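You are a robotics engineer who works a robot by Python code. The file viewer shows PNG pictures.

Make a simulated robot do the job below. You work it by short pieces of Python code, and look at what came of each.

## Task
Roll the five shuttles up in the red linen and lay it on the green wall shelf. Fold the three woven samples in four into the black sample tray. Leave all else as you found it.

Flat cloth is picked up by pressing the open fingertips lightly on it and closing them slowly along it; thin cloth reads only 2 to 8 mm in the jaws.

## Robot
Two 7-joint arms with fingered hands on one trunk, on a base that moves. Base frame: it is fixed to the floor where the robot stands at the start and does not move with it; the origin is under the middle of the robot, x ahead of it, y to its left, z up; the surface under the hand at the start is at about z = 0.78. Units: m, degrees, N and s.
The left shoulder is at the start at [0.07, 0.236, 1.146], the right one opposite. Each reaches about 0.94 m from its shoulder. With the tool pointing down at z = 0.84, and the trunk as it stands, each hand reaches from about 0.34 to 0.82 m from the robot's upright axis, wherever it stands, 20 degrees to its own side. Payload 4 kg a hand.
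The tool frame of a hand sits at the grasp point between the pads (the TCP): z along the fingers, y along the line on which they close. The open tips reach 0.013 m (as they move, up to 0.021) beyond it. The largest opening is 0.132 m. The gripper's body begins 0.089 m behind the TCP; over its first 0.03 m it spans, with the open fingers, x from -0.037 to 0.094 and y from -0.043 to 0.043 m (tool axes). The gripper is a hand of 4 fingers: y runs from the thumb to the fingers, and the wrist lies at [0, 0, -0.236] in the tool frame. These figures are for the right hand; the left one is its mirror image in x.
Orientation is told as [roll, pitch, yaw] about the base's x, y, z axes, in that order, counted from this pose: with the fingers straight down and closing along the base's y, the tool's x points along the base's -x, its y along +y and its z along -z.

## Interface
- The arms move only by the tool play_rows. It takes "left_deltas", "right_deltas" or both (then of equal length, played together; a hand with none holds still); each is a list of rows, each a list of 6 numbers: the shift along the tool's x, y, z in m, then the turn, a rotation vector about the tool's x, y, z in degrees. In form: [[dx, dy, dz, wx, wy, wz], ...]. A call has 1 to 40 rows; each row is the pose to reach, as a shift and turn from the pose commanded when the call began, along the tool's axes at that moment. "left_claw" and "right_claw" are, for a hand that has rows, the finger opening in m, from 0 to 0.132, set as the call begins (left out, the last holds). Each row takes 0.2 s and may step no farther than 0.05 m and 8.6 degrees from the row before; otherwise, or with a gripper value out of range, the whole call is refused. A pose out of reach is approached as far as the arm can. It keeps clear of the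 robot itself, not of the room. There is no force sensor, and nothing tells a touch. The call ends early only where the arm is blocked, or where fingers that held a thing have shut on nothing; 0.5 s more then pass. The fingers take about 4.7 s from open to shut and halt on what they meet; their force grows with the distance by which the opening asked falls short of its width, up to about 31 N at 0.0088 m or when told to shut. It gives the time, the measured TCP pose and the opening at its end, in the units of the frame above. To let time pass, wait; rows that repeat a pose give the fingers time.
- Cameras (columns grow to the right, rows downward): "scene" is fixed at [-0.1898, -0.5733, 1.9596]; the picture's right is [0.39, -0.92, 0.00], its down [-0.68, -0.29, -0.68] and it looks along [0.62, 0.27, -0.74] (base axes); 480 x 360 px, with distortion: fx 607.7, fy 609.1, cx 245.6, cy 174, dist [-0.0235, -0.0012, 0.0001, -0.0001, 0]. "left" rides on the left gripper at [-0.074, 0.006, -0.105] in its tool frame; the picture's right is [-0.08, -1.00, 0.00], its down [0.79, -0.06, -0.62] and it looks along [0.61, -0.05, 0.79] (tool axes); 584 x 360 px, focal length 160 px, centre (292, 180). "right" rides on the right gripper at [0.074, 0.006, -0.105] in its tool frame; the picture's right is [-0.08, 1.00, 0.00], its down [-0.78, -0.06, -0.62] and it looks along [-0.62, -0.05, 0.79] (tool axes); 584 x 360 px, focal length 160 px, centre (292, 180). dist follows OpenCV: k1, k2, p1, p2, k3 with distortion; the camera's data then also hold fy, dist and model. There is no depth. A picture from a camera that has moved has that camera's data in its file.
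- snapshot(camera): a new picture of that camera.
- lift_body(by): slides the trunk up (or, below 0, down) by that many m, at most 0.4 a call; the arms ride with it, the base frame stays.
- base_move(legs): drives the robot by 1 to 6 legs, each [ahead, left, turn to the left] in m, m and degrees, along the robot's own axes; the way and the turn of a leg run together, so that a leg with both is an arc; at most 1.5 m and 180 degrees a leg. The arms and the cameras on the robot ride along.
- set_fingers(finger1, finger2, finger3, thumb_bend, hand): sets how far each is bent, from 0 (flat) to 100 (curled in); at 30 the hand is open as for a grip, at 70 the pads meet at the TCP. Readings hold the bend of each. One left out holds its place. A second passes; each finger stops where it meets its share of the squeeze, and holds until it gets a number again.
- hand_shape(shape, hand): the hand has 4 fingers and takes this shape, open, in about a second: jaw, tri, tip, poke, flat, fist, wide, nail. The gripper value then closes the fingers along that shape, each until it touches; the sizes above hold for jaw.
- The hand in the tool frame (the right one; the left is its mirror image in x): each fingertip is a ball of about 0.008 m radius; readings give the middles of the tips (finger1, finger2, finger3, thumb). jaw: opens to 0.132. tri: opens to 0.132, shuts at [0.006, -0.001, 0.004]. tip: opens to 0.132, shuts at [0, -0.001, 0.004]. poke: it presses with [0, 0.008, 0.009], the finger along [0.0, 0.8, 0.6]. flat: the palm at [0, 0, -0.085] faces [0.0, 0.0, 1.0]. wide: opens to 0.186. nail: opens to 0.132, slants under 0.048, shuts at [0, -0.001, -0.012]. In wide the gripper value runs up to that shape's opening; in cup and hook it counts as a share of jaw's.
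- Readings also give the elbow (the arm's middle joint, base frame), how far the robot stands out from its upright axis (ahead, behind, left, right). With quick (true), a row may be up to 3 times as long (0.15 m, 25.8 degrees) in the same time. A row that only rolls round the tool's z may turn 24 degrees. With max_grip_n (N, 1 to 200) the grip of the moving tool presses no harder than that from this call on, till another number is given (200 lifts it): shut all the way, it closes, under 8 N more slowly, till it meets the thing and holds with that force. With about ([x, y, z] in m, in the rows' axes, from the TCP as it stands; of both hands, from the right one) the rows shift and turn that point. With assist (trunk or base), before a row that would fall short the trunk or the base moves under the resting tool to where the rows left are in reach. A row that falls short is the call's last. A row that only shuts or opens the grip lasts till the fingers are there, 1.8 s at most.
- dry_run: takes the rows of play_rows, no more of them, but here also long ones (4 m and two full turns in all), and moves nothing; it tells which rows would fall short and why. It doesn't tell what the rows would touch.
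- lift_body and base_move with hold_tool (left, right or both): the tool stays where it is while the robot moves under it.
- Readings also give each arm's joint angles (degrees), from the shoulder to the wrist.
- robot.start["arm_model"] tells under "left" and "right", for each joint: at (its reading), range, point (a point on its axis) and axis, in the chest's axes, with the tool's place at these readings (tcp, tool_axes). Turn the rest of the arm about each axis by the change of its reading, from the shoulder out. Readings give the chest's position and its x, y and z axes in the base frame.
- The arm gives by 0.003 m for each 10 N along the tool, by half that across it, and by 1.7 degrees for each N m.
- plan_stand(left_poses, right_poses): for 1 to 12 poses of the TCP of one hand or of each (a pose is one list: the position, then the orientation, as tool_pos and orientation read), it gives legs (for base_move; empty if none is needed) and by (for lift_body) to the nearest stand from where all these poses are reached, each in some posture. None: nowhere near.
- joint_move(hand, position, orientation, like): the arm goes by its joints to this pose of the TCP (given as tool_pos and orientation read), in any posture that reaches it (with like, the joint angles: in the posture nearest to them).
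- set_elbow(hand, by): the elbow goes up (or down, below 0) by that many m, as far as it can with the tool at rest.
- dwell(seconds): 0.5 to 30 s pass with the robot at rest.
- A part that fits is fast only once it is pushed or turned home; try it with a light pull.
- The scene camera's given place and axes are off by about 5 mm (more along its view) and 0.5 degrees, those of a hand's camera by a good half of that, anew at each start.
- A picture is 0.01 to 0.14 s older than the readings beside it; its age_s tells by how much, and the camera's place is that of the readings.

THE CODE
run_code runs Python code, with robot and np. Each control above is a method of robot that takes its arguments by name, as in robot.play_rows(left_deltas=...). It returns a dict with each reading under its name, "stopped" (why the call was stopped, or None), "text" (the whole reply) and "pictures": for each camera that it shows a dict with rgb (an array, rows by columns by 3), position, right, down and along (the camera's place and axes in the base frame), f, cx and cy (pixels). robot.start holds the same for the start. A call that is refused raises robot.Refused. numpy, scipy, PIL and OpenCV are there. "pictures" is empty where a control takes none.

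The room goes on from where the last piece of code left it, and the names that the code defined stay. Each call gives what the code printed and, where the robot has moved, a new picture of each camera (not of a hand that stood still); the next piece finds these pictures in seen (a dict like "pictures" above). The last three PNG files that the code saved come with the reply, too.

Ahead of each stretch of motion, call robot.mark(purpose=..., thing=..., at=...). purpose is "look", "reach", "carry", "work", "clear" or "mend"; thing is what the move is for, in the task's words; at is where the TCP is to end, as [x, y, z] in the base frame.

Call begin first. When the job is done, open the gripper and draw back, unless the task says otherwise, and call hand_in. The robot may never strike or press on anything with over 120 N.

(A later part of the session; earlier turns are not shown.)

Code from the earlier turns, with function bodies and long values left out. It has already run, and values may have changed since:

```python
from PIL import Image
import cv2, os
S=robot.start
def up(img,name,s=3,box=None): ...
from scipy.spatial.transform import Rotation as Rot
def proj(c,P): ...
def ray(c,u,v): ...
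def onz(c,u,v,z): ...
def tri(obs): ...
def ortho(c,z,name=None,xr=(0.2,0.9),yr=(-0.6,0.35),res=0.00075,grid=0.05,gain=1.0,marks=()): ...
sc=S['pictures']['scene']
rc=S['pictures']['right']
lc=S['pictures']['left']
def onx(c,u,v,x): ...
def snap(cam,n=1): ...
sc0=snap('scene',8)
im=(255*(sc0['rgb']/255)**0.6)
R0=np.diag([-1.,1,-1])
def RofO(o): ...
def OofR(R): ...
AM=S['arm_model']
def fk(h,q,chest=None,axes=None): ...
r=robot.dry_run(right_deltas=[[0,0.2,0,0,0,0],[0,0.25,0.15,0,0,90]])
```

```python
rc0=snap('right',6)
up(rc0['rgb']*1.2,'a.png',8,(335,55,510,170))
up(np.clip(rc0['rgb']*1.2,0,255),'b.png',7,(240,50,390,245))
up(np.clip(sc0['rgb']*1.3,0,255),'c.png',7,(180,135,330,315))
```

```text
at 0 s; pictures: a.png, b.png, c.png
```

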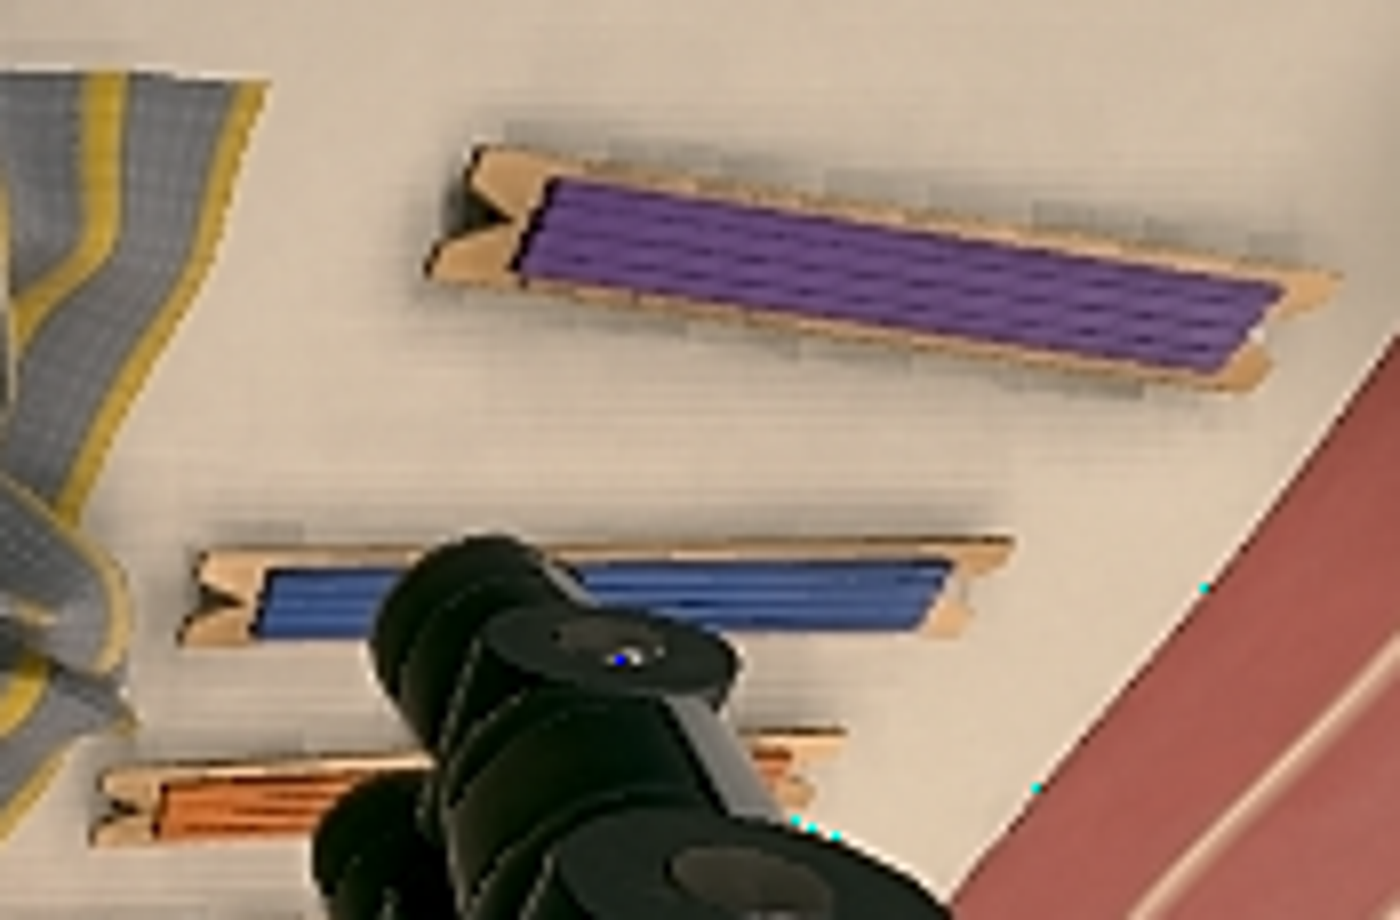

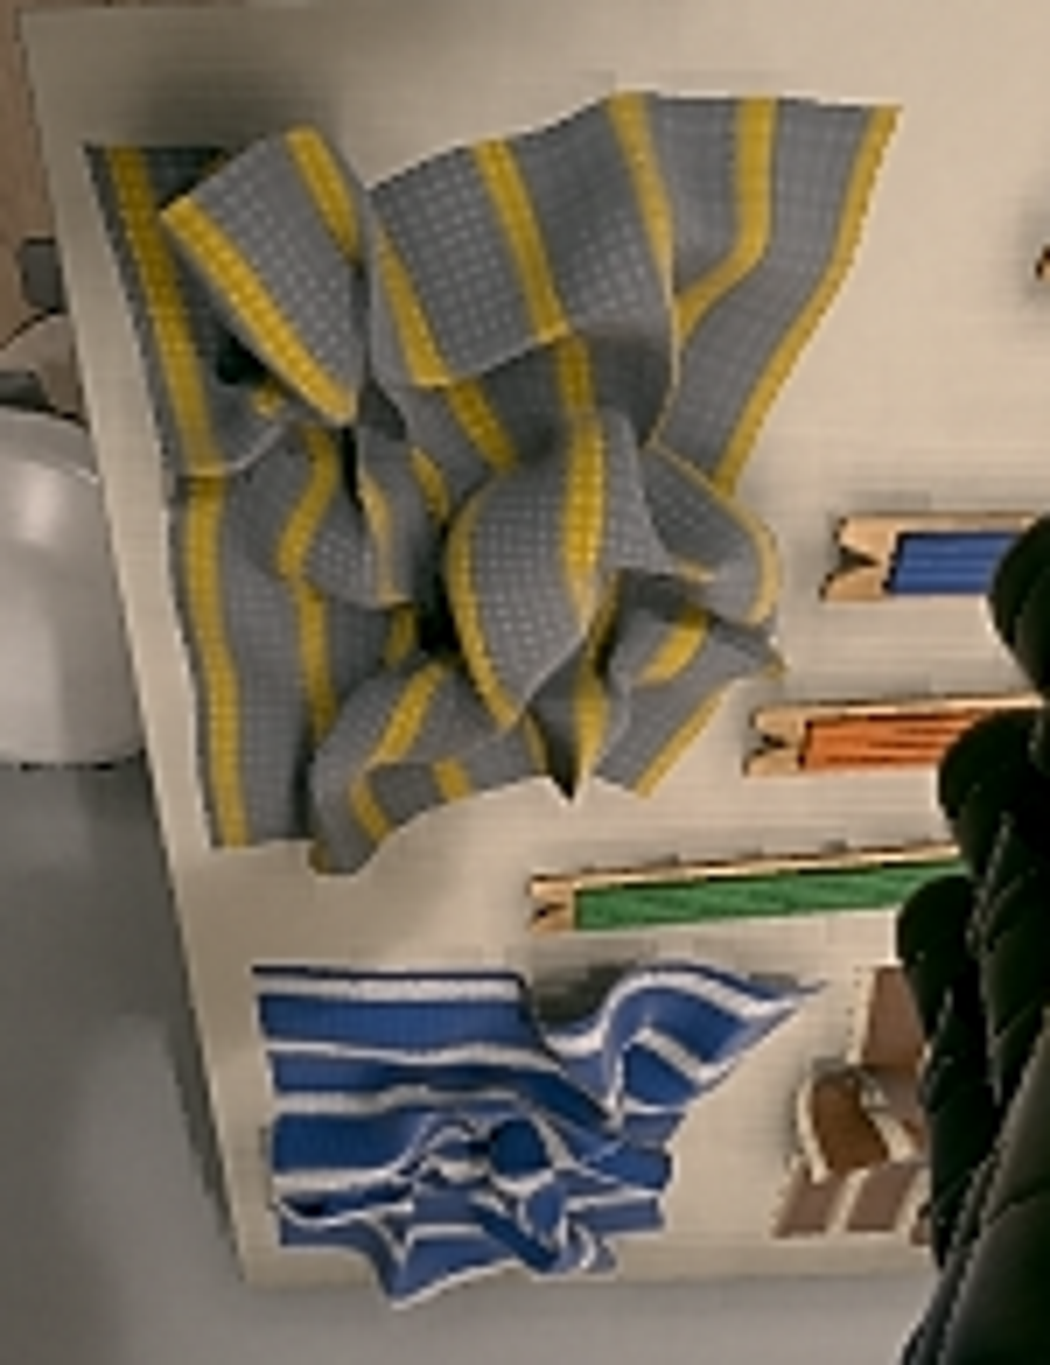

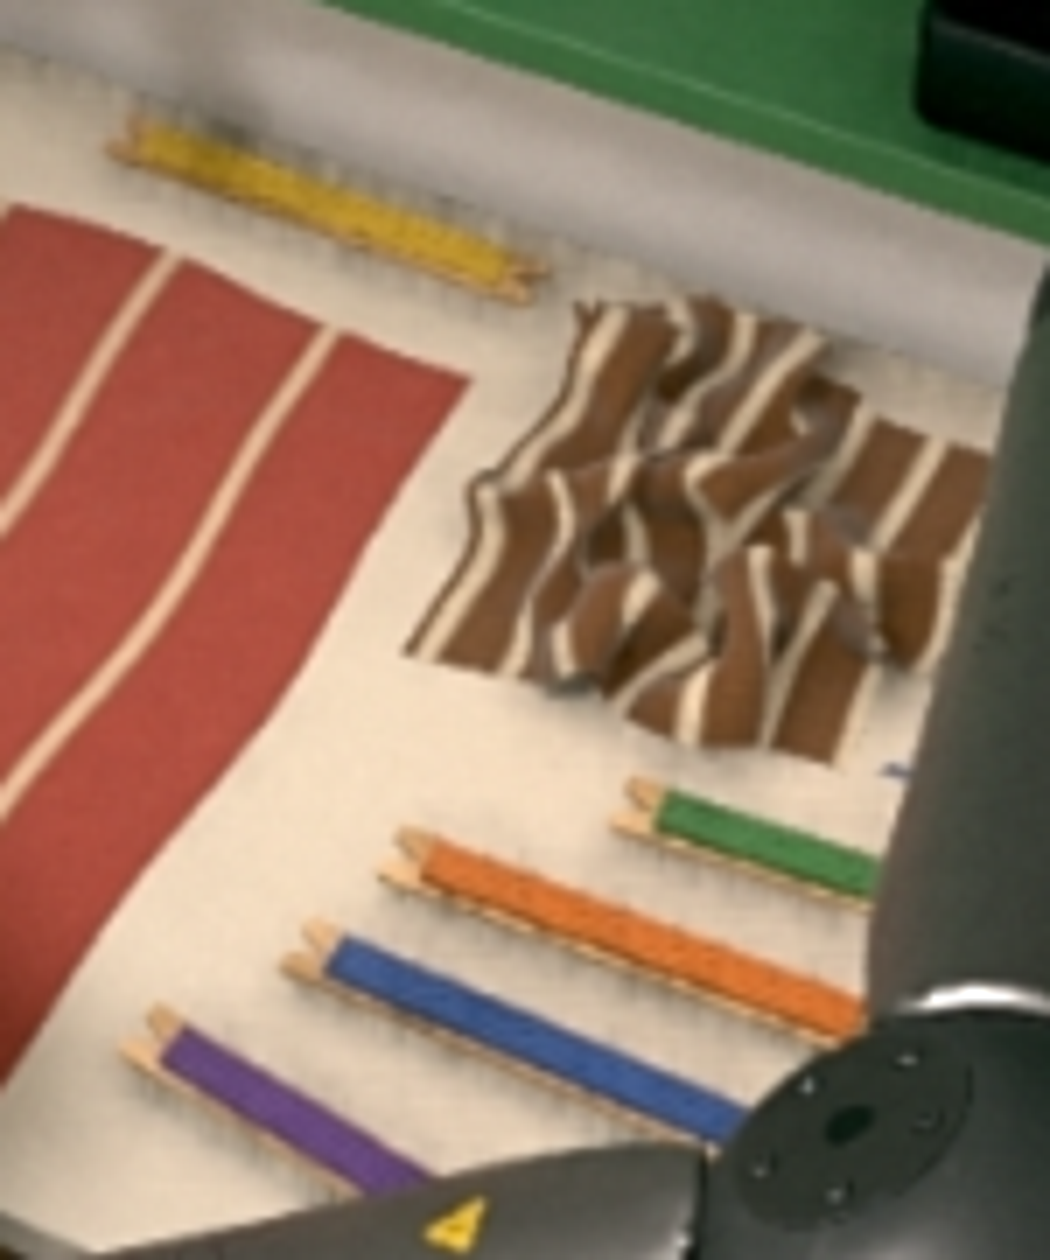

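```python
def up(img,name,s=3,box=None):
    im=Image.fromarray(np.clip(np.asarray(img),0,255).astype(np.uint8))
    if box: im=im.crop(box)
    im=im.resize((int(im.width*s),int(im.height*s)),Image.BICUBIC); im.save(name)
AX={h:np.array(AM[h]['axis'])/np.linalg.norm(AM[h]['axis'],axis=1)[:,None] for h in AM}
PT={h:np.array(AM[h]['point']) for h in AM}
LIM={h:np.array(AM[h]['range']) for h in AM}
def rodr(a,t):
    K=np.array([[0,-a[2],a[1]],[a[2],0,-a[0]],[-a[1],a[0],0]])
    return np.eye(3)+np.sin(t)*K+(1-np.cos(t))*K@K
TA={h:Rot.from_matrix(np.array(AM[h]['tool_axes']).T).as_matrix() for h in AM}
def fkj(h,q,chest):
    R=np.eye(3); t=np.zeros(3); pts=[]; axs=[]
    for i in range(7):
        p=PT[h][i]; pts.append(R@p+t); axs.append(R@AX[h][i])
        Ri=rodr(AX[h][i],np.radians(q[i]-AM[h]['at'][i])); t=R@(p-Ri@p)+t; R=R@Ri
    tcp=R@np.array(AM[h]['tcp'])+t; pts=np.array(pts); axs=np.array(axs)
    J=np.vstack([np.cross(axs,tcp-pts).T,axs.T])
    return pts+chest,tcp+chest,R@TA[h],J
def ik(h,p,R,q0,chest,fix=None,it=60):
    q=np.array(q0,float)
    for k in range(it):
        pts,tcp,Rc,J=fkj(h,q,chest)
        e=np.r_[p-tcp,0.3*Rot.from_matrix(R@Rc.T).as_rotvec()]
        if np.linalg.norm(e)<3e-4: return q,True
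        J=J.copy(); J[3:]*=0.3
        if fix is not None: J[:,fix]=0
        for _ in range(3):
            dq=J.T@np.linalg.solve(J@J.T+1e-4*np.eye(6),e)
            bad=((q<=LIM[h][:,0]+1)&(dq<0))|((q>=LIM[h][:,1]-1)&(dq>0))
            if not bad.any(): break
            J[:,bad]=0
        m=np.abs(dq).max()
        if m>0.3: dq*=0.3/m
        q=np.clip(q+np.degrees(dq),LIM[h][:,0]+1,LIM[h][:,1]-1)
    return q,False
TH=np.radians(-1.8)
def toT(P):
    P=np.atleast_2d(P); return np.c_[P[:,0]+np.tan(TH)*P[:,1],P[:,1],P[:,2]]
SH=np.array([[0.590,-0.62,1.118],[0.84,0.115,1.143]]); TR=np.array([[0.595,-0.60,1.14],[0.84,-0.36,1.185]]); WALL=0.833
def dbox(P,B): 
    return np.linalg.norm(np.maximum(np.maximum(B[0]-P,P-B[1]),0),axis=1)
def spheres(h,pts,tcp,R):
    out=[]
    def seg(a,b,r,n=8):
        for s in np.linspace(0,1,n): out.append(np.r_[a+(b-a)*s,r])
    seg(pts[2],pts[3],0.05); seg(pts[3],pts[4],0.043,12); seg(pts[4],pts[5],0.043,3); seg(pts[5],tcp-0.09*R[:,2],0.045,6)
    sx=1 if h=='right' else -1
    out.append(np.r_[tcp+R@np.array([sx*0.074,0.006,-0.112]),0.026])
    return np.array(out)
def clear(h,q,chest):
    pts,tcp,R,_=fkj(h,q,chest); s=spheres(h,pts,tcp,R); P=toT(s[:,:3])
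    return min((dbox(P,SH)-s[:,3]).min(),(dbox(P,TR)-s[:,3]).min()),(WALL-P[:,0]-s[:,3]).min()
def family(h,p,o,chest,seeds=25):
    R=RofO(o) if np.ndim(o)==1 else o; rng=np.random.default_rng(0); sols=[]
    for i in range(seeds):
        q0=rng.uniform(LIM[h][:,0]*0.8,LIM[h][:,1]*0.8)
        q,ok=ik(h,np.array(p),R,q0,chest)
        if ok:
            pts=fkj(h,q,chest)[0]; sols.append((q,pts,clear(h,q,chest)))
    sols.sort(key=lambda s:s[1][3][2]); return sols
def showfam(h,p,o,chest,seeds=25):
    print(h,p,o,chest)
    for q,pts,c in family(h,p,o,np.array(chest),seeds): print('  ',q.round(0),'elb',pts[3].round(2),'j5',pts[4].round(2),np.round(c,3))
showfam('right',[0.745,-0.12,0.795],[0,0,90],[0,0,1.146],14)
showfam('right',[0.745,-0.12,0.795],[0,0,90],[0,0,0.95],14)
showfam('right',[0.43,-0.28,0.795],[0,0,90],[0,0,0.95],14)
showfam('right',[0.43,-0.28,0.795],[0,0,90],[0,0,1.146],14)
```

```text
right [0.745, -0.12, 0.795] [0, 0, 90] [0, 0, 1.146]
   [  64.   -9.   -4.   31.    1.  -96. -171.] elb [ 0.39 -0.18  1.03] j5 [ 0.67 -0.13  1.02] [0.042 0.039]
   [ 67. -11.  -6.  26.  21. -94. 171.] elb [ 0.39 -0.17  1.04] j5 [ 0.67 -0.11  1.03] [0.042 0.039]
   [  76.   -6.   -4.   10.  -33.  -85. -141.] elb [ 0.41 -0.2   1.09] j5 [ 0.68 -0.17  1.04] [0.017 0.039]
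right [0.745, -0.12, 0.795] [0, 0, 90] [0, 0, 0.95]
   [  79.   -9.   -2.   35.    1. -114. -171.] elb [ 0.41 -0.18  0.92] j5 [ 0.67 -0.13  1.  ] [0.042 0.039]
   [  79.   -9.   -2.   35.    0. -114. -171.] elb [ 0.41 -0.18  0.92] j5 [ 0.67 -0.13  1.  ] [0.042 0.039]
   [  81.   -9.  -10.   31.   22. -113.  171.] elb [ 0.41 -0.17  0.93] j5 [ 0.67 -0.11  1.  ] [0.042 0.039]
right [0.43, -0.28, 0.795] [0, 0, 90] [0, 0, 0.95]
   [ 140.   52. -123.  122.  -82.   29.  -26.] elb [ 0.23 -0.49  1.12] j5 [ 0.4  -0.26  1.1 ] [0.129 0.349]
   [-40. 128.  56. 122. -82.  29. -26.] elb [ 0.23 -0.49  1.12] j5 [ 0.4  -0.26  1.1 ] [0.129 0.349]
   [ 149.   47. -136.  123.  -72.   32.  -25.] elb [ 0.22 -0.47  1.16] j5 [ 0.39 -0.26  1.1 ] [0.129 0.349]
   [-19. 146.  23. 125. -49.  37. -20.] elb [ 0.19 -0.42  1.22] j5 [ 0.39 -0.26  1.09] [0.129 0.349]
   [-19. 146.  23. 125. -49.  37. -20.] elb [ 0.19 -0.42  1.22] j5 [ 0.39 -0.26  1.09] [0.129 0.349]
   [-19. 146.  22. 125. -49.  37. -20.] elb [ 0.19 -0.42  1.22] j5 [ 0.39 -0.26  1.09] [0.129 0.349]
right [0.43, -0.28, 0.795] [0, 0, 90] [0, 0, 1.146]
   [ 91.  58. -99. 120. -83.  -3. -29.] elb [ 0.28 -0.51  1.15] j5 [ 0.43 -0.28  1.11] [0.104 0.347]
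   [ 91.  58. -99. 120. -83.  -3. -29.] elb [ 0.28 -0.51  1.15] j5 [ 0.43 -0.28  1.11] [0.104 0.347]
   [-65. 128.  49. 122. -65.   3. -25.] elb [ 0.29 -0.49  1.23] j5 [ 0.43 -0.28  1.11] [0.112 0.349]
   [ 120.   49. -138.  122.  -59.    4.  -24.] elb [ 0.29 -0.48  1.25] j5 [ 0.42 -0.28  1.11] [0.114 0.349]
   [-51. 140.  27. 123. -46.   7. -21.] elb [ 0.3  -0.45  1.3 ] j5 [ 0.42 -0.28  1.11] [0.118 0.349]
   [-48. 146.  20. 124. -38.   9. -18.] elb [ 0.3  -0.42  1.32] j5 [ 0.42 -0.28  1.11] [0.12  0.349]
   [-48. 146.  20. 124. -38.   9. -18.] elb [ 0.3  -0.42  1.32] j5 [ 0.42 -0.28  1.11] [0.12  0.349]
at 0 s; pictures: none, as the robot has not moved
```

```python
def RT(yaw,tilt=0,tdir=0):
    a=np.radians(tdir); ax=np.array([np.sin(a),-np.cos(a),0])
    return rodr(ax,np.radians(tilt))@rodr(np.array([0,0,1.]),np.radians(yaw))@R0
def jpath(h,q0,q1,chest,show=True):
    P=[];C=[]
    for s in np.linspace(0,1,11):
        q=np.array(q0)+(np.array(q1)-np.array(q0))*s
        pts,tcp,R,_=fkj(h,q,chest); P.append(tcp); c=clear(h,q,chest)
        tipd=dbox(toT(tcp),SH)[0]
        C.append(c)
        if show: print('  %.1f'%s,tcp.round(3),'z',R[:,2].round(2),'elb',pts[3].round(2),np.round(c,3),round(tipd,3))
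    return np.array(P)
ch=np.array([0.0036,-0.0022,1.256])
qr0=S['right_joint angles']; ql0=S['left_joint angles']
for p,R in [([0.42,-0.29,0.93],RT(-96)),([0.38,-0.35,0.93],RT(-96)),([0.43,-0.28,0.795],RT(-96))]:
    q,ok=ik('right',np.array(p),R,[10,5,0,90,0,-105,0],ch); print(p,ok,q.round(0))
    if ok: jpath('right',qr0,q,ch)
for p in ([0.43,-0.28],[0.495,-0.315],[0.543,-0.33],[0.597,-0.39],[0.53,-0.035],[0.72,-0.12]):
    for z in (0.795,0.86):
        q,ok=ik('right',np.array(p+[z]),RT(-92),[10,5,0,90,0,-105,0],ch); print(p,z,ok,q.round(0),np.round(clear('right',q,ch),3),fkj('right',q,ch)[0][3].round(2))
```

```text
[0.42, -0.29, 0.93] False [ -11.   -6.   12.  135.   -7. -114.   -1.]
[0.38, -0.35, 0.93] False [ -16.   -1.   15.  139.    7. -114.  -16.]
[0.43, -0.28, 0.795] False [  -2.   -0.    7.  116.    0. -114.   -1.]
[0.43, -0.28] 0.795 False [  -2.   -0.    7.  116.    0. -114.   -5.] [0.132 0.35 ] [ 0.09 -0.24  0.91]
[0.43, -0.28] 0.86 False [  -5.   -6.   12.  125.  -11. -114.   -1.] [0.155 0.375] [ 0.07 -0.21  0.91]
[0.495, -0.315] 0.795 True [   9.    2.   11.  103.   -1. -113.   -8.] [0.076 0.283] [ 0.16 -0.25  0.92]
[0.495, -0.315] 0.86 False [   7.    4.    7.  111.    7. -114.  -12.] [0.081 0.298] [ 0.14 -0.26  0.92]
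[0.543, -0.33] 0.795 True [  17.    3.   11.   93.   -1. -110.   -9.] [0.049 0.235] [ 0.2  -0.26  0.94]
[0.543, -0.33] 0.86 False [  17.    7.    6.  100.   11. -114.  -15.] [0.024 0.24 ] [ 0.2  -0.28  0.94]
[0.597, -0.39] 0.795 True [  28.    7.   15.   76.   -3. -105.  -12.] [0.042 0.179] [ 0.26 -0.29  0.97]
[0.597, -0.39] 0.86 False [  30.    8.   14.   83.   -0. -114.  -14.] [-0.023  0.178] [ 0.27 -0.29  0.98]
[0.53, -0.035] 0.795 True [  19.   -7.  -24.   88.    6. -109.   22.] [0.06  0.257] [ 0.21 -0.18  0.94]
[0.53, -0.035] 0.86 False [  19.  -12.  -16.   95.  -13. -114.   33.] [0.032 0.258] [ 0.21 -0.15  0.95]
[0.72, -0.12] 0.795 True [ 55.  -9.  -6.  31.   3. -86.   9.] [0.027 0.064] [ 0.37 -0.18  1.09]
[0.72, -0.12] 0.86 True [ 54.  -8.  -7.  43.   4. -98.   9.] [-0.023  0.064] [ 0.37 -0.18  1.08]
at 0 s; pictures: none, as the robot has not moved
```

```python
for lift in (0.15,0.2,0.25,0.3):
    ch=np.array([0.0036,-0.0022,1.146+lift]); print('lift',lift)
    for p in ([0.43,-0.28],[0.495,-0.315],[0.597,-0.39],[0.53,-0.035],[0.66,-0.12]):
        s=''
        for z in (0.795,0.84,0.88):
            q,ok=ik('right',np.array(p+[z]),RT(-92),[10,5,0,90,0,-105,0],ch); s+=' | %s q4 %.0f q5 %.0f q6 %.0f c %.3f'%(ok,q[3],q[4],q[5],clear('right',q,ch)[0])
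        print(p,s)
```

```text
lift 0.15
[0.43, -0.28]  | True q4 112 q5 1 q6 -108 c 0.129 | False q4 117 q5 0 q6 -114 c 0.117 | False q4 122 q5 12 q6 -114 c 0.136
[0.495, -0.315]  | True q4 99 q5 -1 q6 -107 c 0.076 | True q4 104 q5 -1 q6 -114 c 0.050 | False q4 109 q5 5 q6 -114 c 0.060
[0.597, -0.39]  | True q4 71 q5 -2 q6 -99 c 0.042 | True q4 77 q5 -3 q6 -106 c -0.003 | True q4 81 q5 -3 q6 -112 c -0.043
[0.53, -0.035]  | True q4 84 q5 6 q6 -103 c 0.060 | True q4 89 q5 6 q6 -110 c 0.027 | False q4 93 q5 -8 q6 -114 c 0.018
[0.66, -0.12]  | True q4 54 q5 4 q6 -93 c 0.042 | True q4 61 q5 4 q6 -100 c -0.003 | True q4 66 q5 4 q6 -106 c -0.043
lift 0.2
[0.43, -0.28]  | True q4 105 q5 0 q6 -100 c 0.129 | True q4 111 q5 1 q6 -108 c 0.112 | False q4 116 q5 0 q6 -114 c 0.106
[0.495, -0.315]  | True q4 92 q5 -1 q6 -99 c 0.076 | True q4 98 q5 -1 q6 -106 c 0.050 | True q4 103 q5 -1 q6 -112 c 0.040
[0.597, -0.39]  | True q4 64 q5 -2 q6 -91 c 0.042 | True q4 71 q5 -2 q6 -99 c -0.003 | True q4 76 q5 -3 q6 -105 c -0.043
[0.53, -0.035]  | True q4 77 q5 6 q6 -96 c 0.060 | True q4 83 q5 6 q6 -103 c 0.027 | True q4 88 q5 6 q6 -109 c 0.014
[0.66, -0.12]  | True q4 44 q5 3 q6 -84 c 0.034 | True q4 53 q5 4 q6 -92 c -0.003 | True q4 60 q5 4 q6 -98 c -0.043
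lift 0.25
[0.43, -0.28]  | True q4 97 q5 -0 q6 -92 c 0.129 | True q4 104 q5 0 q6 -100 c 0.112 | True q4 110 q5 1 q6 -106 c 0.106
[0.495, -0.315]  | True q4 84 q5 -1 q6 -91 c 0.076 | True q4 91 q5 -1 q6 -98 c 0.050 | True q4 97 q5 -1 q6 -105 c 0.040
[0.597, -0.39]  | True q4 53 q5 -3 q6 -82 c 0.041 | True q4 63 q5 -2 q6 -91 c -0.003 | True q4 69 q5 -2 q6 -97 c -0.043
[0.53, -0.035]  | True q4 68 q5 6 q6 -87 c 0.060 | True q4 76 q5 6 q6 -95 c 0.027 | True q4 82 q5 6 q6 -101 c 0.014
[0.66, -0.12]  | True q4 24 q5 2 q6 -71 c 0.011 | True q4 42 q5 3 q6 -83 c -0.011 | True q4 51 q5 4 q6 -90 c -0.043
lift 0.3
[0.43, -0.28]  | True q4 88 q5 -1 q6 -84 c 0.129 | True q4 96 q5 -0 q6 -92 c 0.112 | True q4 103 q5 0 q6 -98 c 0.106
[0.495, -0.315]  | True q4 75 q5 -2 q6 -83 c 0.076 | True q4 83 q5 -1 q6 -90 c 0.050 | True q4 90 q5 -1 q6 -97 c 0.040
[0.597, -0.39]  | True q4 38 q5 -3 q6 -71 c 0.033 | True q4 52 q5 -3 q6 -82 c -0.003 | True q4 61 q5 -2 q6 -89 c -0.043
[0.53, -0.035]  | True q4 57 q5 6 q6 -78 c 0.060 | True q4 67 q5 6 q6 -86 c 0.027 | True q4 74 q5 6 q6 -93 c 0.014
[0.66, -0.12]  | False q4 21 q5 0 q6 -65 c 0.002 | True q4 21 q5 2 q6 -68 c -0.030 | True q4 39 q5 3 q6 -81 c -0.043
at 0 s; pictures: none, as the robot has not moved
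```

```python
ch=np.array([0.0036,-0.0022,1.146+0.21])
for p,R in [([0.42,-0.29,0.88],RT(-96)),([0.36,-0.40,0.92],RT(-96,15))]:
    q,ok=ik('right',np.array(p),R,[10,5,0,90,0,-105,0],ch); print(p,ok,q.round(0))
    if ok: jpath('right',qr0,q,ch)
# left: first retract by rows, then joint move
for pl in ([0.42,0.16,1.0948+0.21],[0.40,0.25,1.0948+0.1]):
    q=np.array(ql0,float); p0=np.array(S['left_tool_pos'])+[0,0,0.21]
    for s in np.linspace(0,1,8): q,ok=ik('left',p0+(np.array(pl)-p0)*s,RT(0),q,ch)
    print('left retracted',ok,q.round(0))
    q1,ok=ik('left',np.array([0.45,0.24,0.88]),RT(-90),[10,5,0,90,0,-105,0],ch); print(ok,q1.round(0))
    jpath('left',q,q1,ch)
```

```text
[0.42, -0.29, 0.88] True [  -4.    0.    8.  116.    2. -113.   -4.]
  0.0 [ 0.437 -0.524  1.185] z [ 0.01 -0.01 -1.  ] elb [ 0.14 -0.52  1.55] [0.124 0.336] 0.143
  0.1 [ 0.481 -0.53   1.133] z [ 0.22  0.02 -0.97] elb [ 0.13 -0.56  1.48] [0.078 0.31 ] 0.092
  0.2 [ 0.527 -0.527  1.096] z [ 0.44  0.03 -0.9 ] elb [ 0.11 -0.58  1.41] [0.046 0.284] 0.052
  0.3 [ 0.566 -0.522  1.072] z [ 0.61 -0.01 -0.79] elb [ 0.1  -0.58  1.34] [0.018 0.261] 0.047
  0.4 [ 0.591 -0.52   1.054] z [ 0.73 -0.09 -0.68] elb [ 0.09 -0.57  1.27] [0.003 0.246] 0.064
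  0.5 [ 0.599 -0.521  1.036] z [ 0.76 -0.22 -0.61] elb [ 0.08 -0.55  1.2 ] [0.006 0.241] 0.082
  0.6 [ 0.588 -0.518  1.009] z [ 0.71 -0.35 -0.61] elb [ 0.07 -0.5   1.14] [0.029 0.249] 0.109
  0.7 [ 0.56  -0.501  0.972] z [ 0.59 -0.43 -0.69] elb [ 0.07 -0.45  1.08] [0.063 0.267] 0.147
  0.8 [ 0.518 -0.46   0.929] z [ 0.41 -0.41 -0.82] elb [ 0.07 -0.39  1.04] [0.093 0.294] 0.197
  0.9 [ 0.469 -0.388  0.894] z [ 0.2  -0.26 -0.94] elb [ 0.08 -0.32  1.02] [0.11  0.326] 0.249
  1.0 [ 0.42 -0.29  0.88] z [ 0. -0. -1.] elb [ 0.08 -0.24  1.01] [0.116 0.359] 0.287
[0.36, -0.4, 0.92] True [  -6.  -15.   38.  131.    6. -106.  -41.]
  0.0 [ 0.437 -0.524  1.185] z [ 0.01 -0.01 -1.  ] elb [ 0.14 -0.52  1.55] [0.124 0.336] 0.143
  0.1 [ 0.492 -0.505  1.141] z [ 0.26  0.07 -0.96] elb [ 0.13 -0.56  1.48] [0.073 0.304] 0.082
  0.2 [ 0.548 -0.481  1.125] z [ 0.51  0.13 -0.85] elb [ 0.11 -0.58  1.4 ] [0.035 0.271] 0.027
  0.3 [ 0.594 -0.469  1.134] z [ 0.73  0.12 -0.67] elb [ 0.09 -0.58  1.32] [0.008 0.245] 0.0
  0.4 [ 0.621 -0.478  1.153] z [ 0.87  0.02 -0.49] elb [ 0.08 -0.56  1.24] [-0.005  0.231] 0.01
  0.5 [ 0.621 -0.507  1.164] z [ 0.92 -0.16 -0.36] elb [ 0.07 -0.53  1.17] [-0.002  0.234] 0.021
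  0.6 [ 0.594 -0.544  1.15 ] z [ 0.86 -0.36 -0.35] elb [ 0.06 -0.47  1.1 ] [0.018 0.256] 0.007
  0.7 [ 0.545 -0.566  1.106] z [ 0.73 -0.5  -0.47] elb [ 0.06 -0.41  1.05] [0.05  0.292] 0.03
  0.8 [ 0.482 -0.555  1.039] z [ 0.56 -0.5  -0.67] elb [ 0.06 -0.33  1.02] [0.098 0.34 ] 0.12
  0.9 [ 0.417 -0.498  0.969] z [ 0.39 -0.32 -0.86] elb [ 0.06 -0.25  1.01] [0.16  0.391] 0.216
  1.0 [ 0.36 -0.4   0.92] z [ 0.26 -0.   -0.97] elb [ 0.06 -0.17  1.02] [0.217 0.439] 0.294
left retracted True [ 152.   32. -120.  117.  -74.   48. -102.]
True [   1.    0.    0.  111.    0. -112.   -1.]
  0.0 [0.42  0.16  1.305] z [ 0. -0. -1.] elb [0.23 0.39 1.62] [0.265 0.318] 0.243
  0.1 [0.457 0.06  1.262] z [ 0.12 -0.15 -0.98] elb [0.3  0.38 1.58] [0.209 0.292] 0.18
  0.2 [ 0.465 -0.057  1.247] z [ 0.18 -0.42 -0.89] elb [0.35 0.36 1.53] [0.186 0.289] 0.161
  0.3 [ 0.459 -0.162  1.272] z [ 0.2  -0.7  -0.69] elb [0.39 0.34 1.45] [0.195 0.296] 0.18
  0.4 [ 0.47  -0.226  1.331] z [ 0.27 -0.88 -0.39] elb [0.41 0.32 1.37] [0.203 0.299] 0.22
  0.5 [ 0.518 -0.228  1.39 ] z [ 0.45 -0.88 -0.12] elb [0.41 0.3  1.29] [0.198 0.289] 0.255
  0.6 [ 0.599 -0.168  1.4  ] z [ 0.7  -0.71 -0.02] elb [0.38 0.29 1.21] [0.17  0.249] 0.257
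  0.7 [ 0.673 -0.062  1.332] z [ 0.89 -0.43 -0.16] elb [0.34 0.28 1.14] [0.114 0.194] 0.189
  0.8 [0.689 0.061 1.189] z [ 0.85 -0.15 -0.5 ] elb [0.27 0.26 1.07] [0.037 0.177] 0.046
  0.9 [0.613 0.169 1.018] z [ 0.52  0.01 -0.85] elb [0.19 0.25 1.03] [0.02  0.227] 0.114
  1.0 [0.45 0.24 0.88] z [ 0. -0. -1.] elb [0.11 0.24 1.01] [0.148 0.345] 0.307
left retracted True [ 148.   48. -130.  131.  -72.   31. -105.]
True [   1.    0.    0.  111.    0. -112.   -1.]
  0.0 [0.4   0.25  1.195] z [-0. -0. -1.] elb [0.22 0.48 1.56] [0.223 0.341] 0.245
  0.1 [0.454 0.154 1.176] z [ 0.18 -0.13 -0.98] elb [0.28 0.45 1.53] [0.159 0.305] 0.149
  0.2 [0.481 0.036 1.176] z [ 0.29 -0.37 -0.88] elb [0.33 0.43 1.49] [0.132 0.29 ] 0.114
  0.3 [ 0.489 -0.077  1.206] z [ 0.36 -0.62 -0.7 ] elb [0.37 0.4  1.43] [0.137 0.29 ] 0.117
  0.4 [ 0.5   -0.154  1.265] z [ 0.44 -0.79 -0.44] elb [0.39 0.38 1.36] [0.15  0.294] 0.148
  0.5 [ 0.536 -0.172  1.326] z [ 0.58 -0.79 -0.2 ] elb [0.39 0.35 1.28] [0.152 0.291] 0.189
  0.6 [ 0.599 -0.129  1.348] z [ 0.77 -0.63 -0.1 ] elb [0.37 0.33 1.2 ] [0.135 0.257] 0.205
  0.7 [ 0.659 -0.037  1.3  ] z [ 0.9  -0.36 -0.22] elb [0.33 0.3  1.13] [0.095 0.21 ] 0.157
  0.8 [0.673 0.075 1.178] z [ 0.84 -0.1  -0.53] elb [0.27 0.28 1.07] [0.037 0.193] 0.035
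  0.9 [0.604 0.175 1.018] z [ 0.51  0.04 -0.86] elb [0.19 0.26 1.03] [0.027 0.236] 0.117
  1.0 [0.45 0.24 0.88] z [ 0. -0. -1.] elb [0.11 0.24 1.01] [0.148 0.345] 0.307
at 0 s; pictures: none, as the robot has not moved
```

```python
ch=[0.0036,-0.0022,1.146+0.21]
showfam('right',[0.43,-0.28,0.795],[0,0,-96],ch,30)
showfam('right',[0.597,-0.39,0.795],[0,0,-90],ch,20)
showfam('right',[0.53,-0.035,0.83],[0,0,-90],ch,20)
showfam('right',[0.40,-0.45,0.90],[0,0,-90],ch,30)
showfam('left',[0.45,0.22,0.88],[0,0,-90],ch,30)
```

```text
right [0.43, -0.28, 0.795] [0, 0, -96] [0.0036, -0.0022, 1.3559999999999999]
   [ -4.   5.  -3. 102.  30. -99. -20.] elb [ 0.08 -0.26  1.01] j5 [ 0.36 -0.25  1.02] [0.129 0.349]
   [  -2.   -7.   19.  102.  -34. -100.   21.] elb [ 0.09 -0.21  1.01] j5 [ 0.35 -0.3   1.02] [0.129 0.349]
   [   1.   12.  -17.   98.   66. -104.  -43.] elb [ 0.11 -0.3   1.02] j5 [ 0.38 -0.22  1.01] [0.129 0.349]
   [ 30.  45. -50.  94. -82. -38. 128.] elb [ 0.22 -0.47  1.14] j5 [ 0.46 -0.32  1.09] [0.084 0.324]
   [ 33.  47. -55.  95. -80. -36. 129.] elb [ 0.23 -0.47  1.15] j5 [ 0.46 -0.32  1.1 ] [0.084 0.325]
   [ 37.  48. -61.  96. -77. -33. 131.] elb [ 0.23 -0.48  1.17] j5 [ 0.45 -0.32  1.1 ] [0.084 0.326]
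   [  76.   47. -119.  100.  -52.  -16.  146.] elb [ 0.31 -0.47  1.28] j5 [ 0.45 -0.29  1.11] [0.092 0.335]
   [  80.   46. -125.  100.  -49.  -14.  148.] elb [ 0.32 -0.47  1.29] j5 [ 0.44 -0.29  1.11] [0.094 0.336]
right [0.597, -0.39, 0.795] [0, 0, -90] [0.0036, -0.0022, 1.3559999999999999]
   [ 27.   7.  14.  62.   1. -90. -17.] elb [ 0.25 -0.29  1.06] j5 [ 0.52 -0.37  1.03] [0.041 0.179]
   [ 43.  28. -21.  39. -73. -54.  67.] elb [ 0.31 -0.39  1.15] j5 [ 0.57 -0.45  1.08] [-0.002  0.179]
   [  53.   -5.   55.   39.   74.  -44. -106.] elb [ 0.36 -0.23  1.16] j5 [ 0.61 -0.34  1.09] [-0.022  0.168]
   [  55.   -5.   60.   39.   74.  -40. -108.] elb [ 0.37 -0.23  1.17] j5 [ 0.61 -0.34  1.09] [-0.026  0.167]
   [ 48.  31. -39.  39. -74. -40.  76.] elb [ 0.32 -0.4   1.17] j5 [ 0.58 -0.44  1.09] [-0.018  0.179]
   [  76.   34. -120.   52.  -52.   13.  116.] elb [ 0.36 -0.41  1.27] j5 [ 0.59 -0.37  1.11] [-0.034  0.179]
   [  76.   34. -121.   52.  -52.   13.  116.] elb [ 0.36 -0.41  1.27] j5 [ 0.59 -0.37  1.11] [-0.033  0.179]
   [  84.    2.  143.   56.   40.   21. -161.] elb [ 0.41 -0.26  1.3 ] j5 [ 0.57 -0.4   1.1 ] [-0.028  0.179]
right [0.53, -0.035, 0.83] [0, 0, -90] [0.0036, -0.0022, 1.3559999999999999]
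   [  22.  -13.   -5.   71.  -63. -101.   72.] elb [ 0.23 -0.16  1.06] j5 [ 0.51 -0.11  1.05] [0.033 0.257]
   [  25.   -7.  -39.   71.   65. -102.  -26.] elb [ 0.24 -0.17  1.06] j5 [ 0.46 -0.    1.05] [0.033 0.257]
   [  29.   -9.  -42.   64.   83. -103.  -42.] elb [ 0.26 -0.16  1.07] j5 [0.47 0.02 1.05] [0.033 0.257]
   [  29.   -9.  -42.   64.   83. -103.  -42.] elb [ 0.26 -0.16  1.07] j5 [0.47 0.02 1.05] [0.033 0.257]
   [ 64.  10. -88.  66. -77. -22. 143.] elb [ 0.38 -0.27  1.21] j5 [ 0.55 -0.05  1.14] [-0.008  0.235]
   [  74.    9. -106.   70.  -67.   -8.  152.] elb [ 0.4  -0.26  1.26] j5 [ 0.54 -0.04  1.14] [0.006 0.249]
   [  84.    5. -124.   74.  -55.    4.  162.] elb [ 0.41 -0.24  1.3 ] j5 [ 0.53 -0.03  1.14] [0.02  0.257]
right [0.4, -0.45, 0.9] [0, 0, -90] [0.0036, -0.0022, 1.3559999999999999]
   [ 24.  72. -37. 104. -83. -19. 112.] elb [ 0.14 -0.56  1.25] j5 [ 0.41 -0.47  1.21] [0.13  0.366]
   [ 47.  77. -66. 105. -74. -13. 115.] elb [ 0.16 -0.57  1.29] j5 [ 0.41 -0.47  1.21] [0.131 0.368]
   [  97.   75. -126.  107.  -61.   -7.  120.] elb [ 0.18 -0.57  1.35] j5 [ 0.4  -0.46  1.21] [0.131 0.371]
   [  97.   75. -127.  107.  -61.   -7.  120.] elb [ 0.18 -0.57  1.35] j5 [ 0.4  -0.46  1.21] [0.131 0.371]
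   [ 107.   73. -140.  108.  -57.   -5.  121.] elb [ 0.19 -0.56  1.37] j5 [ 0.4  -0.46  1.21] [0.131 0.372]
   [ 98.  -6. 127. 108.  53.  -3. 171.] elb [ 0.42 -0.23  1.39] j5 [ 0.4  -0.45  1.21] [0.131 0.358]
   [ 98.  -5. 128. 108.  52.  -3. 171.] elb [ 0.42 -0.23  1.39] j5 [ 0.4  -0.45  1.21] [0.131 0.358]
   [ 99.  -5. 129. 108.  51.  -3. 170.] elb [ 0.42 -0.23  1.39] j5 [ 0.4  -0.45  1.21] [0.131 0.359]
   [-65. 111.  28. 108. -51.  -3. 124.] elb [ 0.21 -0.55  1.39] j5 [ 0.4  -0.45  1.21] [0.131 0.374]
   [-65. 111.  28. 108. -51.  -3. 124.] elb [ 0.21 -0.55  1.39] j5 [ 0.4  -0.45  1.21] [0.131 0.374]
   [-65. 111.  28. 108. -51.  -3. 124.] elb [ 0.21 -0.55  1.39] j5 [ 0.4  -0.45  1.21] [0.131 0.374]
   [-65. 111.  28. 108. -51.  -3. 124.] elb [ 0.21 -0.55  1.39] j5 [ 0.4  -0.45  1.21] [0.131 0.374]
   [-62. 113.  24. 109. -49.  -2. 125.] elb [ 0.21 -0.55  1.4 ] j5 [ 0.4  -0.45  1.21] [0.131 0.374]
   [111.   9. 146. 110.  29.   4. 160.] elb [ 0.4  -0.31  1.46] j5 [ 0.4  -0.45  1.21] [0.131 0.374]
left [0.45, 0.22, 0.88] [0, 0, -90] [0.0036, -0.0022, 1.3559999999999999]
   [   3.    9.  -14.  111.   25. -113.  -10.] elb [0.12 0.28 1.01] j5 [0.38 0.21 1.09] [0.136 0.345]
   [   4.   12.  -18.  110.   33. -114.  -13.] elb [0.12 0.3  1.02] j5 [0.38 0.2  1.08] [0.136 0.345]
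   [ 62.  45. -82. 104. -83. -22. 146.] elb [0.31 0.46 1.23] j5 [0.47 0.24 1.19] [0.133 0.323]
   [ 65.  45. -86. 105. -80. -21. 147.] elb [0.31 0.46 1.24] j5 [0.47 0.23 1.19] [0.133 0.324]
   [  85.   42. -115.  107.  -64.  -11.  153.] elb [0.34 0.45 1.32] j5 [0.46 0.23 1.19] [0.135 0.333]
   [  94.   38. -129.  108.  -55.   -7.  157.] elb [0.36 0.43 1.36] j5 [0.46 0.22 1.19] [0.136 0.338]
   [  94.   38. -129.  108.  -55.   -7.  157.] elb [0.36 0.43 1.36] j5 [0.46 0.22 1.19] [0.135 0.338]
at 0 s; pictures: none, as the robot has not moved
```

```python
ST={}; CMD={}; PICS=[]
def upd(r,sync=()):
    for k,v in r.items():
        if k not in('pictures',): ST[k]=v
    for h in sync: CMD[h]=(np.array(ST[h+'_tool_pos'],float),RofO(ST[h+'_orientation']))
    if r.get('pictures'): PICS.append(r['pictures'])
    if r.get('stopped'): print('STOPPED:',r['stopped'])
    return r
upd(S,('left','right'))
def meas(h): return np.array(ST[h+'_tool_pos'],float),RofO(ST[h+'_orientation'])
def chest(): return np.array(ST['chest position'],float)
def rep(hs=('left','right')):
    for h in hs:
        p,R=meas(h); e=(p-CMD[h][0])*1000; a=np.degrees(Rot.from_matrix(R@CMD[h][1].T).as_rotvec())
        print(h,'p',p.round(4),'o',ST[h+'_orientation'],'err',e.round(1),a.round(1),'w',ST[h+'_gripper_width'],'q',np.round(ST[h+'_joint angles']).astype(int),'clr',np.round(clear(h,ST[h+'_joint angles'],chest()),3))
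    print('t',ST['t'],'base',ST['robot x, y, heading'],'chest',ST['chest position'])
def tips(h):
    p,R=meas(h); return np.array(ST[h+'_fingertips'])@R.T+p
robot.mark(purpose='reach',thing='purple shuttle',at=[0.43,-0.28,0.86])
r=upd(robot.base_move(legs=[[-0.24,0,0]]),('left','right')); rep()
r=upd(robot.lift_body(by=0.21),('left','right')); rep()
print(r['text'])
```

```text
left p [0.325  0.0371 1.0946] o [0.0, 0.0, 0.5] err [0. 0. 0.] [0. 0. 0.] w 0.1319 q [ 140    2 -128   77  -70   56 -112] clr [0.182 0.413]
right p [ 0.2057 -0.5243  0.9689] o [-0.3, -0.2, 0.3] err [0. 0. 0.] [0. 0. 0.] w 0.1319 q [-13 125   5 102 -71  30  22] clr [0.328 0.571]
t 2.4 base [-0.2376, -0.0023, 0.1] chest [-0.2316, -0.0023, 1.1459]
left p [0.3258 0.0367 1.3038] o [0.0, 0.1, 0.5] err [0. 0. 0.] [0. 0. 0.] w 0.1319 q [ 140    2 -127   77  -70   56 -112] clr [0.313 0.412]
right p [ 0.2062 -0.525   1.1785] o [-0.3, -0.2, 0.3] err [0. 0. 0.] [0. 0. 0.] w 0.1319 q [-13 125   4 102 -71  30  22] clr [0.343 0.571]
t 5.5 base [-0.2374, -0.0023, 0.1] chest [-0.2303, -0.003, 1.3562]
t: 5.5
left_tool_pos: [0.3258, 0.0367, 1.3038]
left_orientation: [0.0, 0.1, 0.5]
left_gripper_width: 0.1319
left_shape: jaw
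left_bend: [30.0, 30.0, 30.0, 30.0]
left_fingertips: [[-0.0229, 0.0738, 0.0051], [-0.0005, 0.0738, 0.0053], [0.0226, 0.0739, 0.0049], [-0.0004, -0.0758, 0.0043]]
left_joint angles: [140.3, 1.9, -127.4, 77.0, -70.2, 56.2, -111.7]
left_elbow: [0.0711, 0.2231, 1.612]
right_tool_pos: [0.2062, -0.525, 1.1785]
right_orientation: [-0.3, -0.2, 0.3]
right_gripper_width: 0.1319
right_shape: jaw
right_bend: [30.0, 30.0, 30.0, 30.0]
right_fingertips: [[0.0228, 0.0744, 0.0045], [-0.0006, 0.0733, 0.0047], [-0.0233, 0.0745, 0.0049], [0.0004, -0.0742, 0.0042]]
right_joint angles: [-12.8, 124.8, 4.3, 101.9, -71.4, 30.2, 22.4]
right_elbow: [-0.0879, -0.5191, 1.5451]
trunk travel left (down, up): [-0.835, 0.105]
robot x, y, heading: [-0.2374, -0.0023, 0.1]
stands out: [0.66, 0.29, 0.3, 0.61]
chest position: [-0.2303, -0.003, 1.3562]
chest axes: [[1.0, 0.0035, -0.0035], [-0.0035, 1.0, 0.002], [0.0035, -0.002, 1.0]]
at 6 s; pictures: scene, right, left
```

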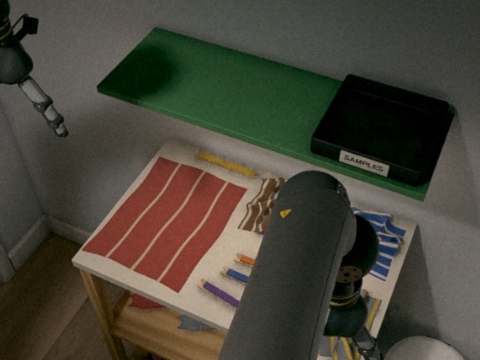

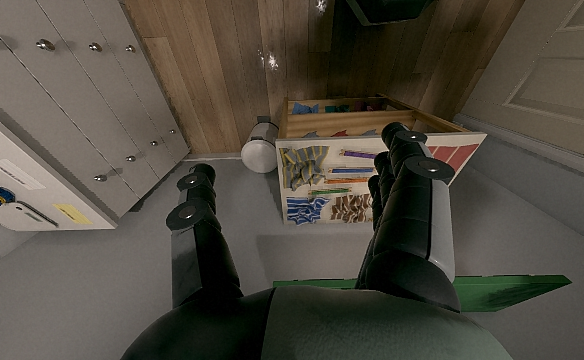

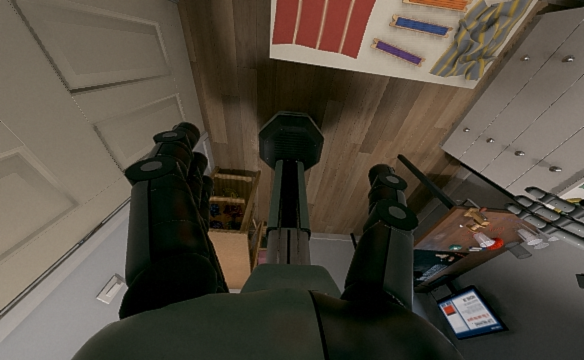

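```python
sc1=snap('scene',4); rc1=snap('right',3); lc1=snap('left',3)
up(rc1['rgb']*1.2,'a.png',5,(265,85,584,330)); up(lc1['rgb']*1.2,'b.png',5,(255,0,545,110)); up(sc1['rgb']*1.3,'c.png',3)
```

```text
at 6 s; pictures: a.png, b.png, c.png
```

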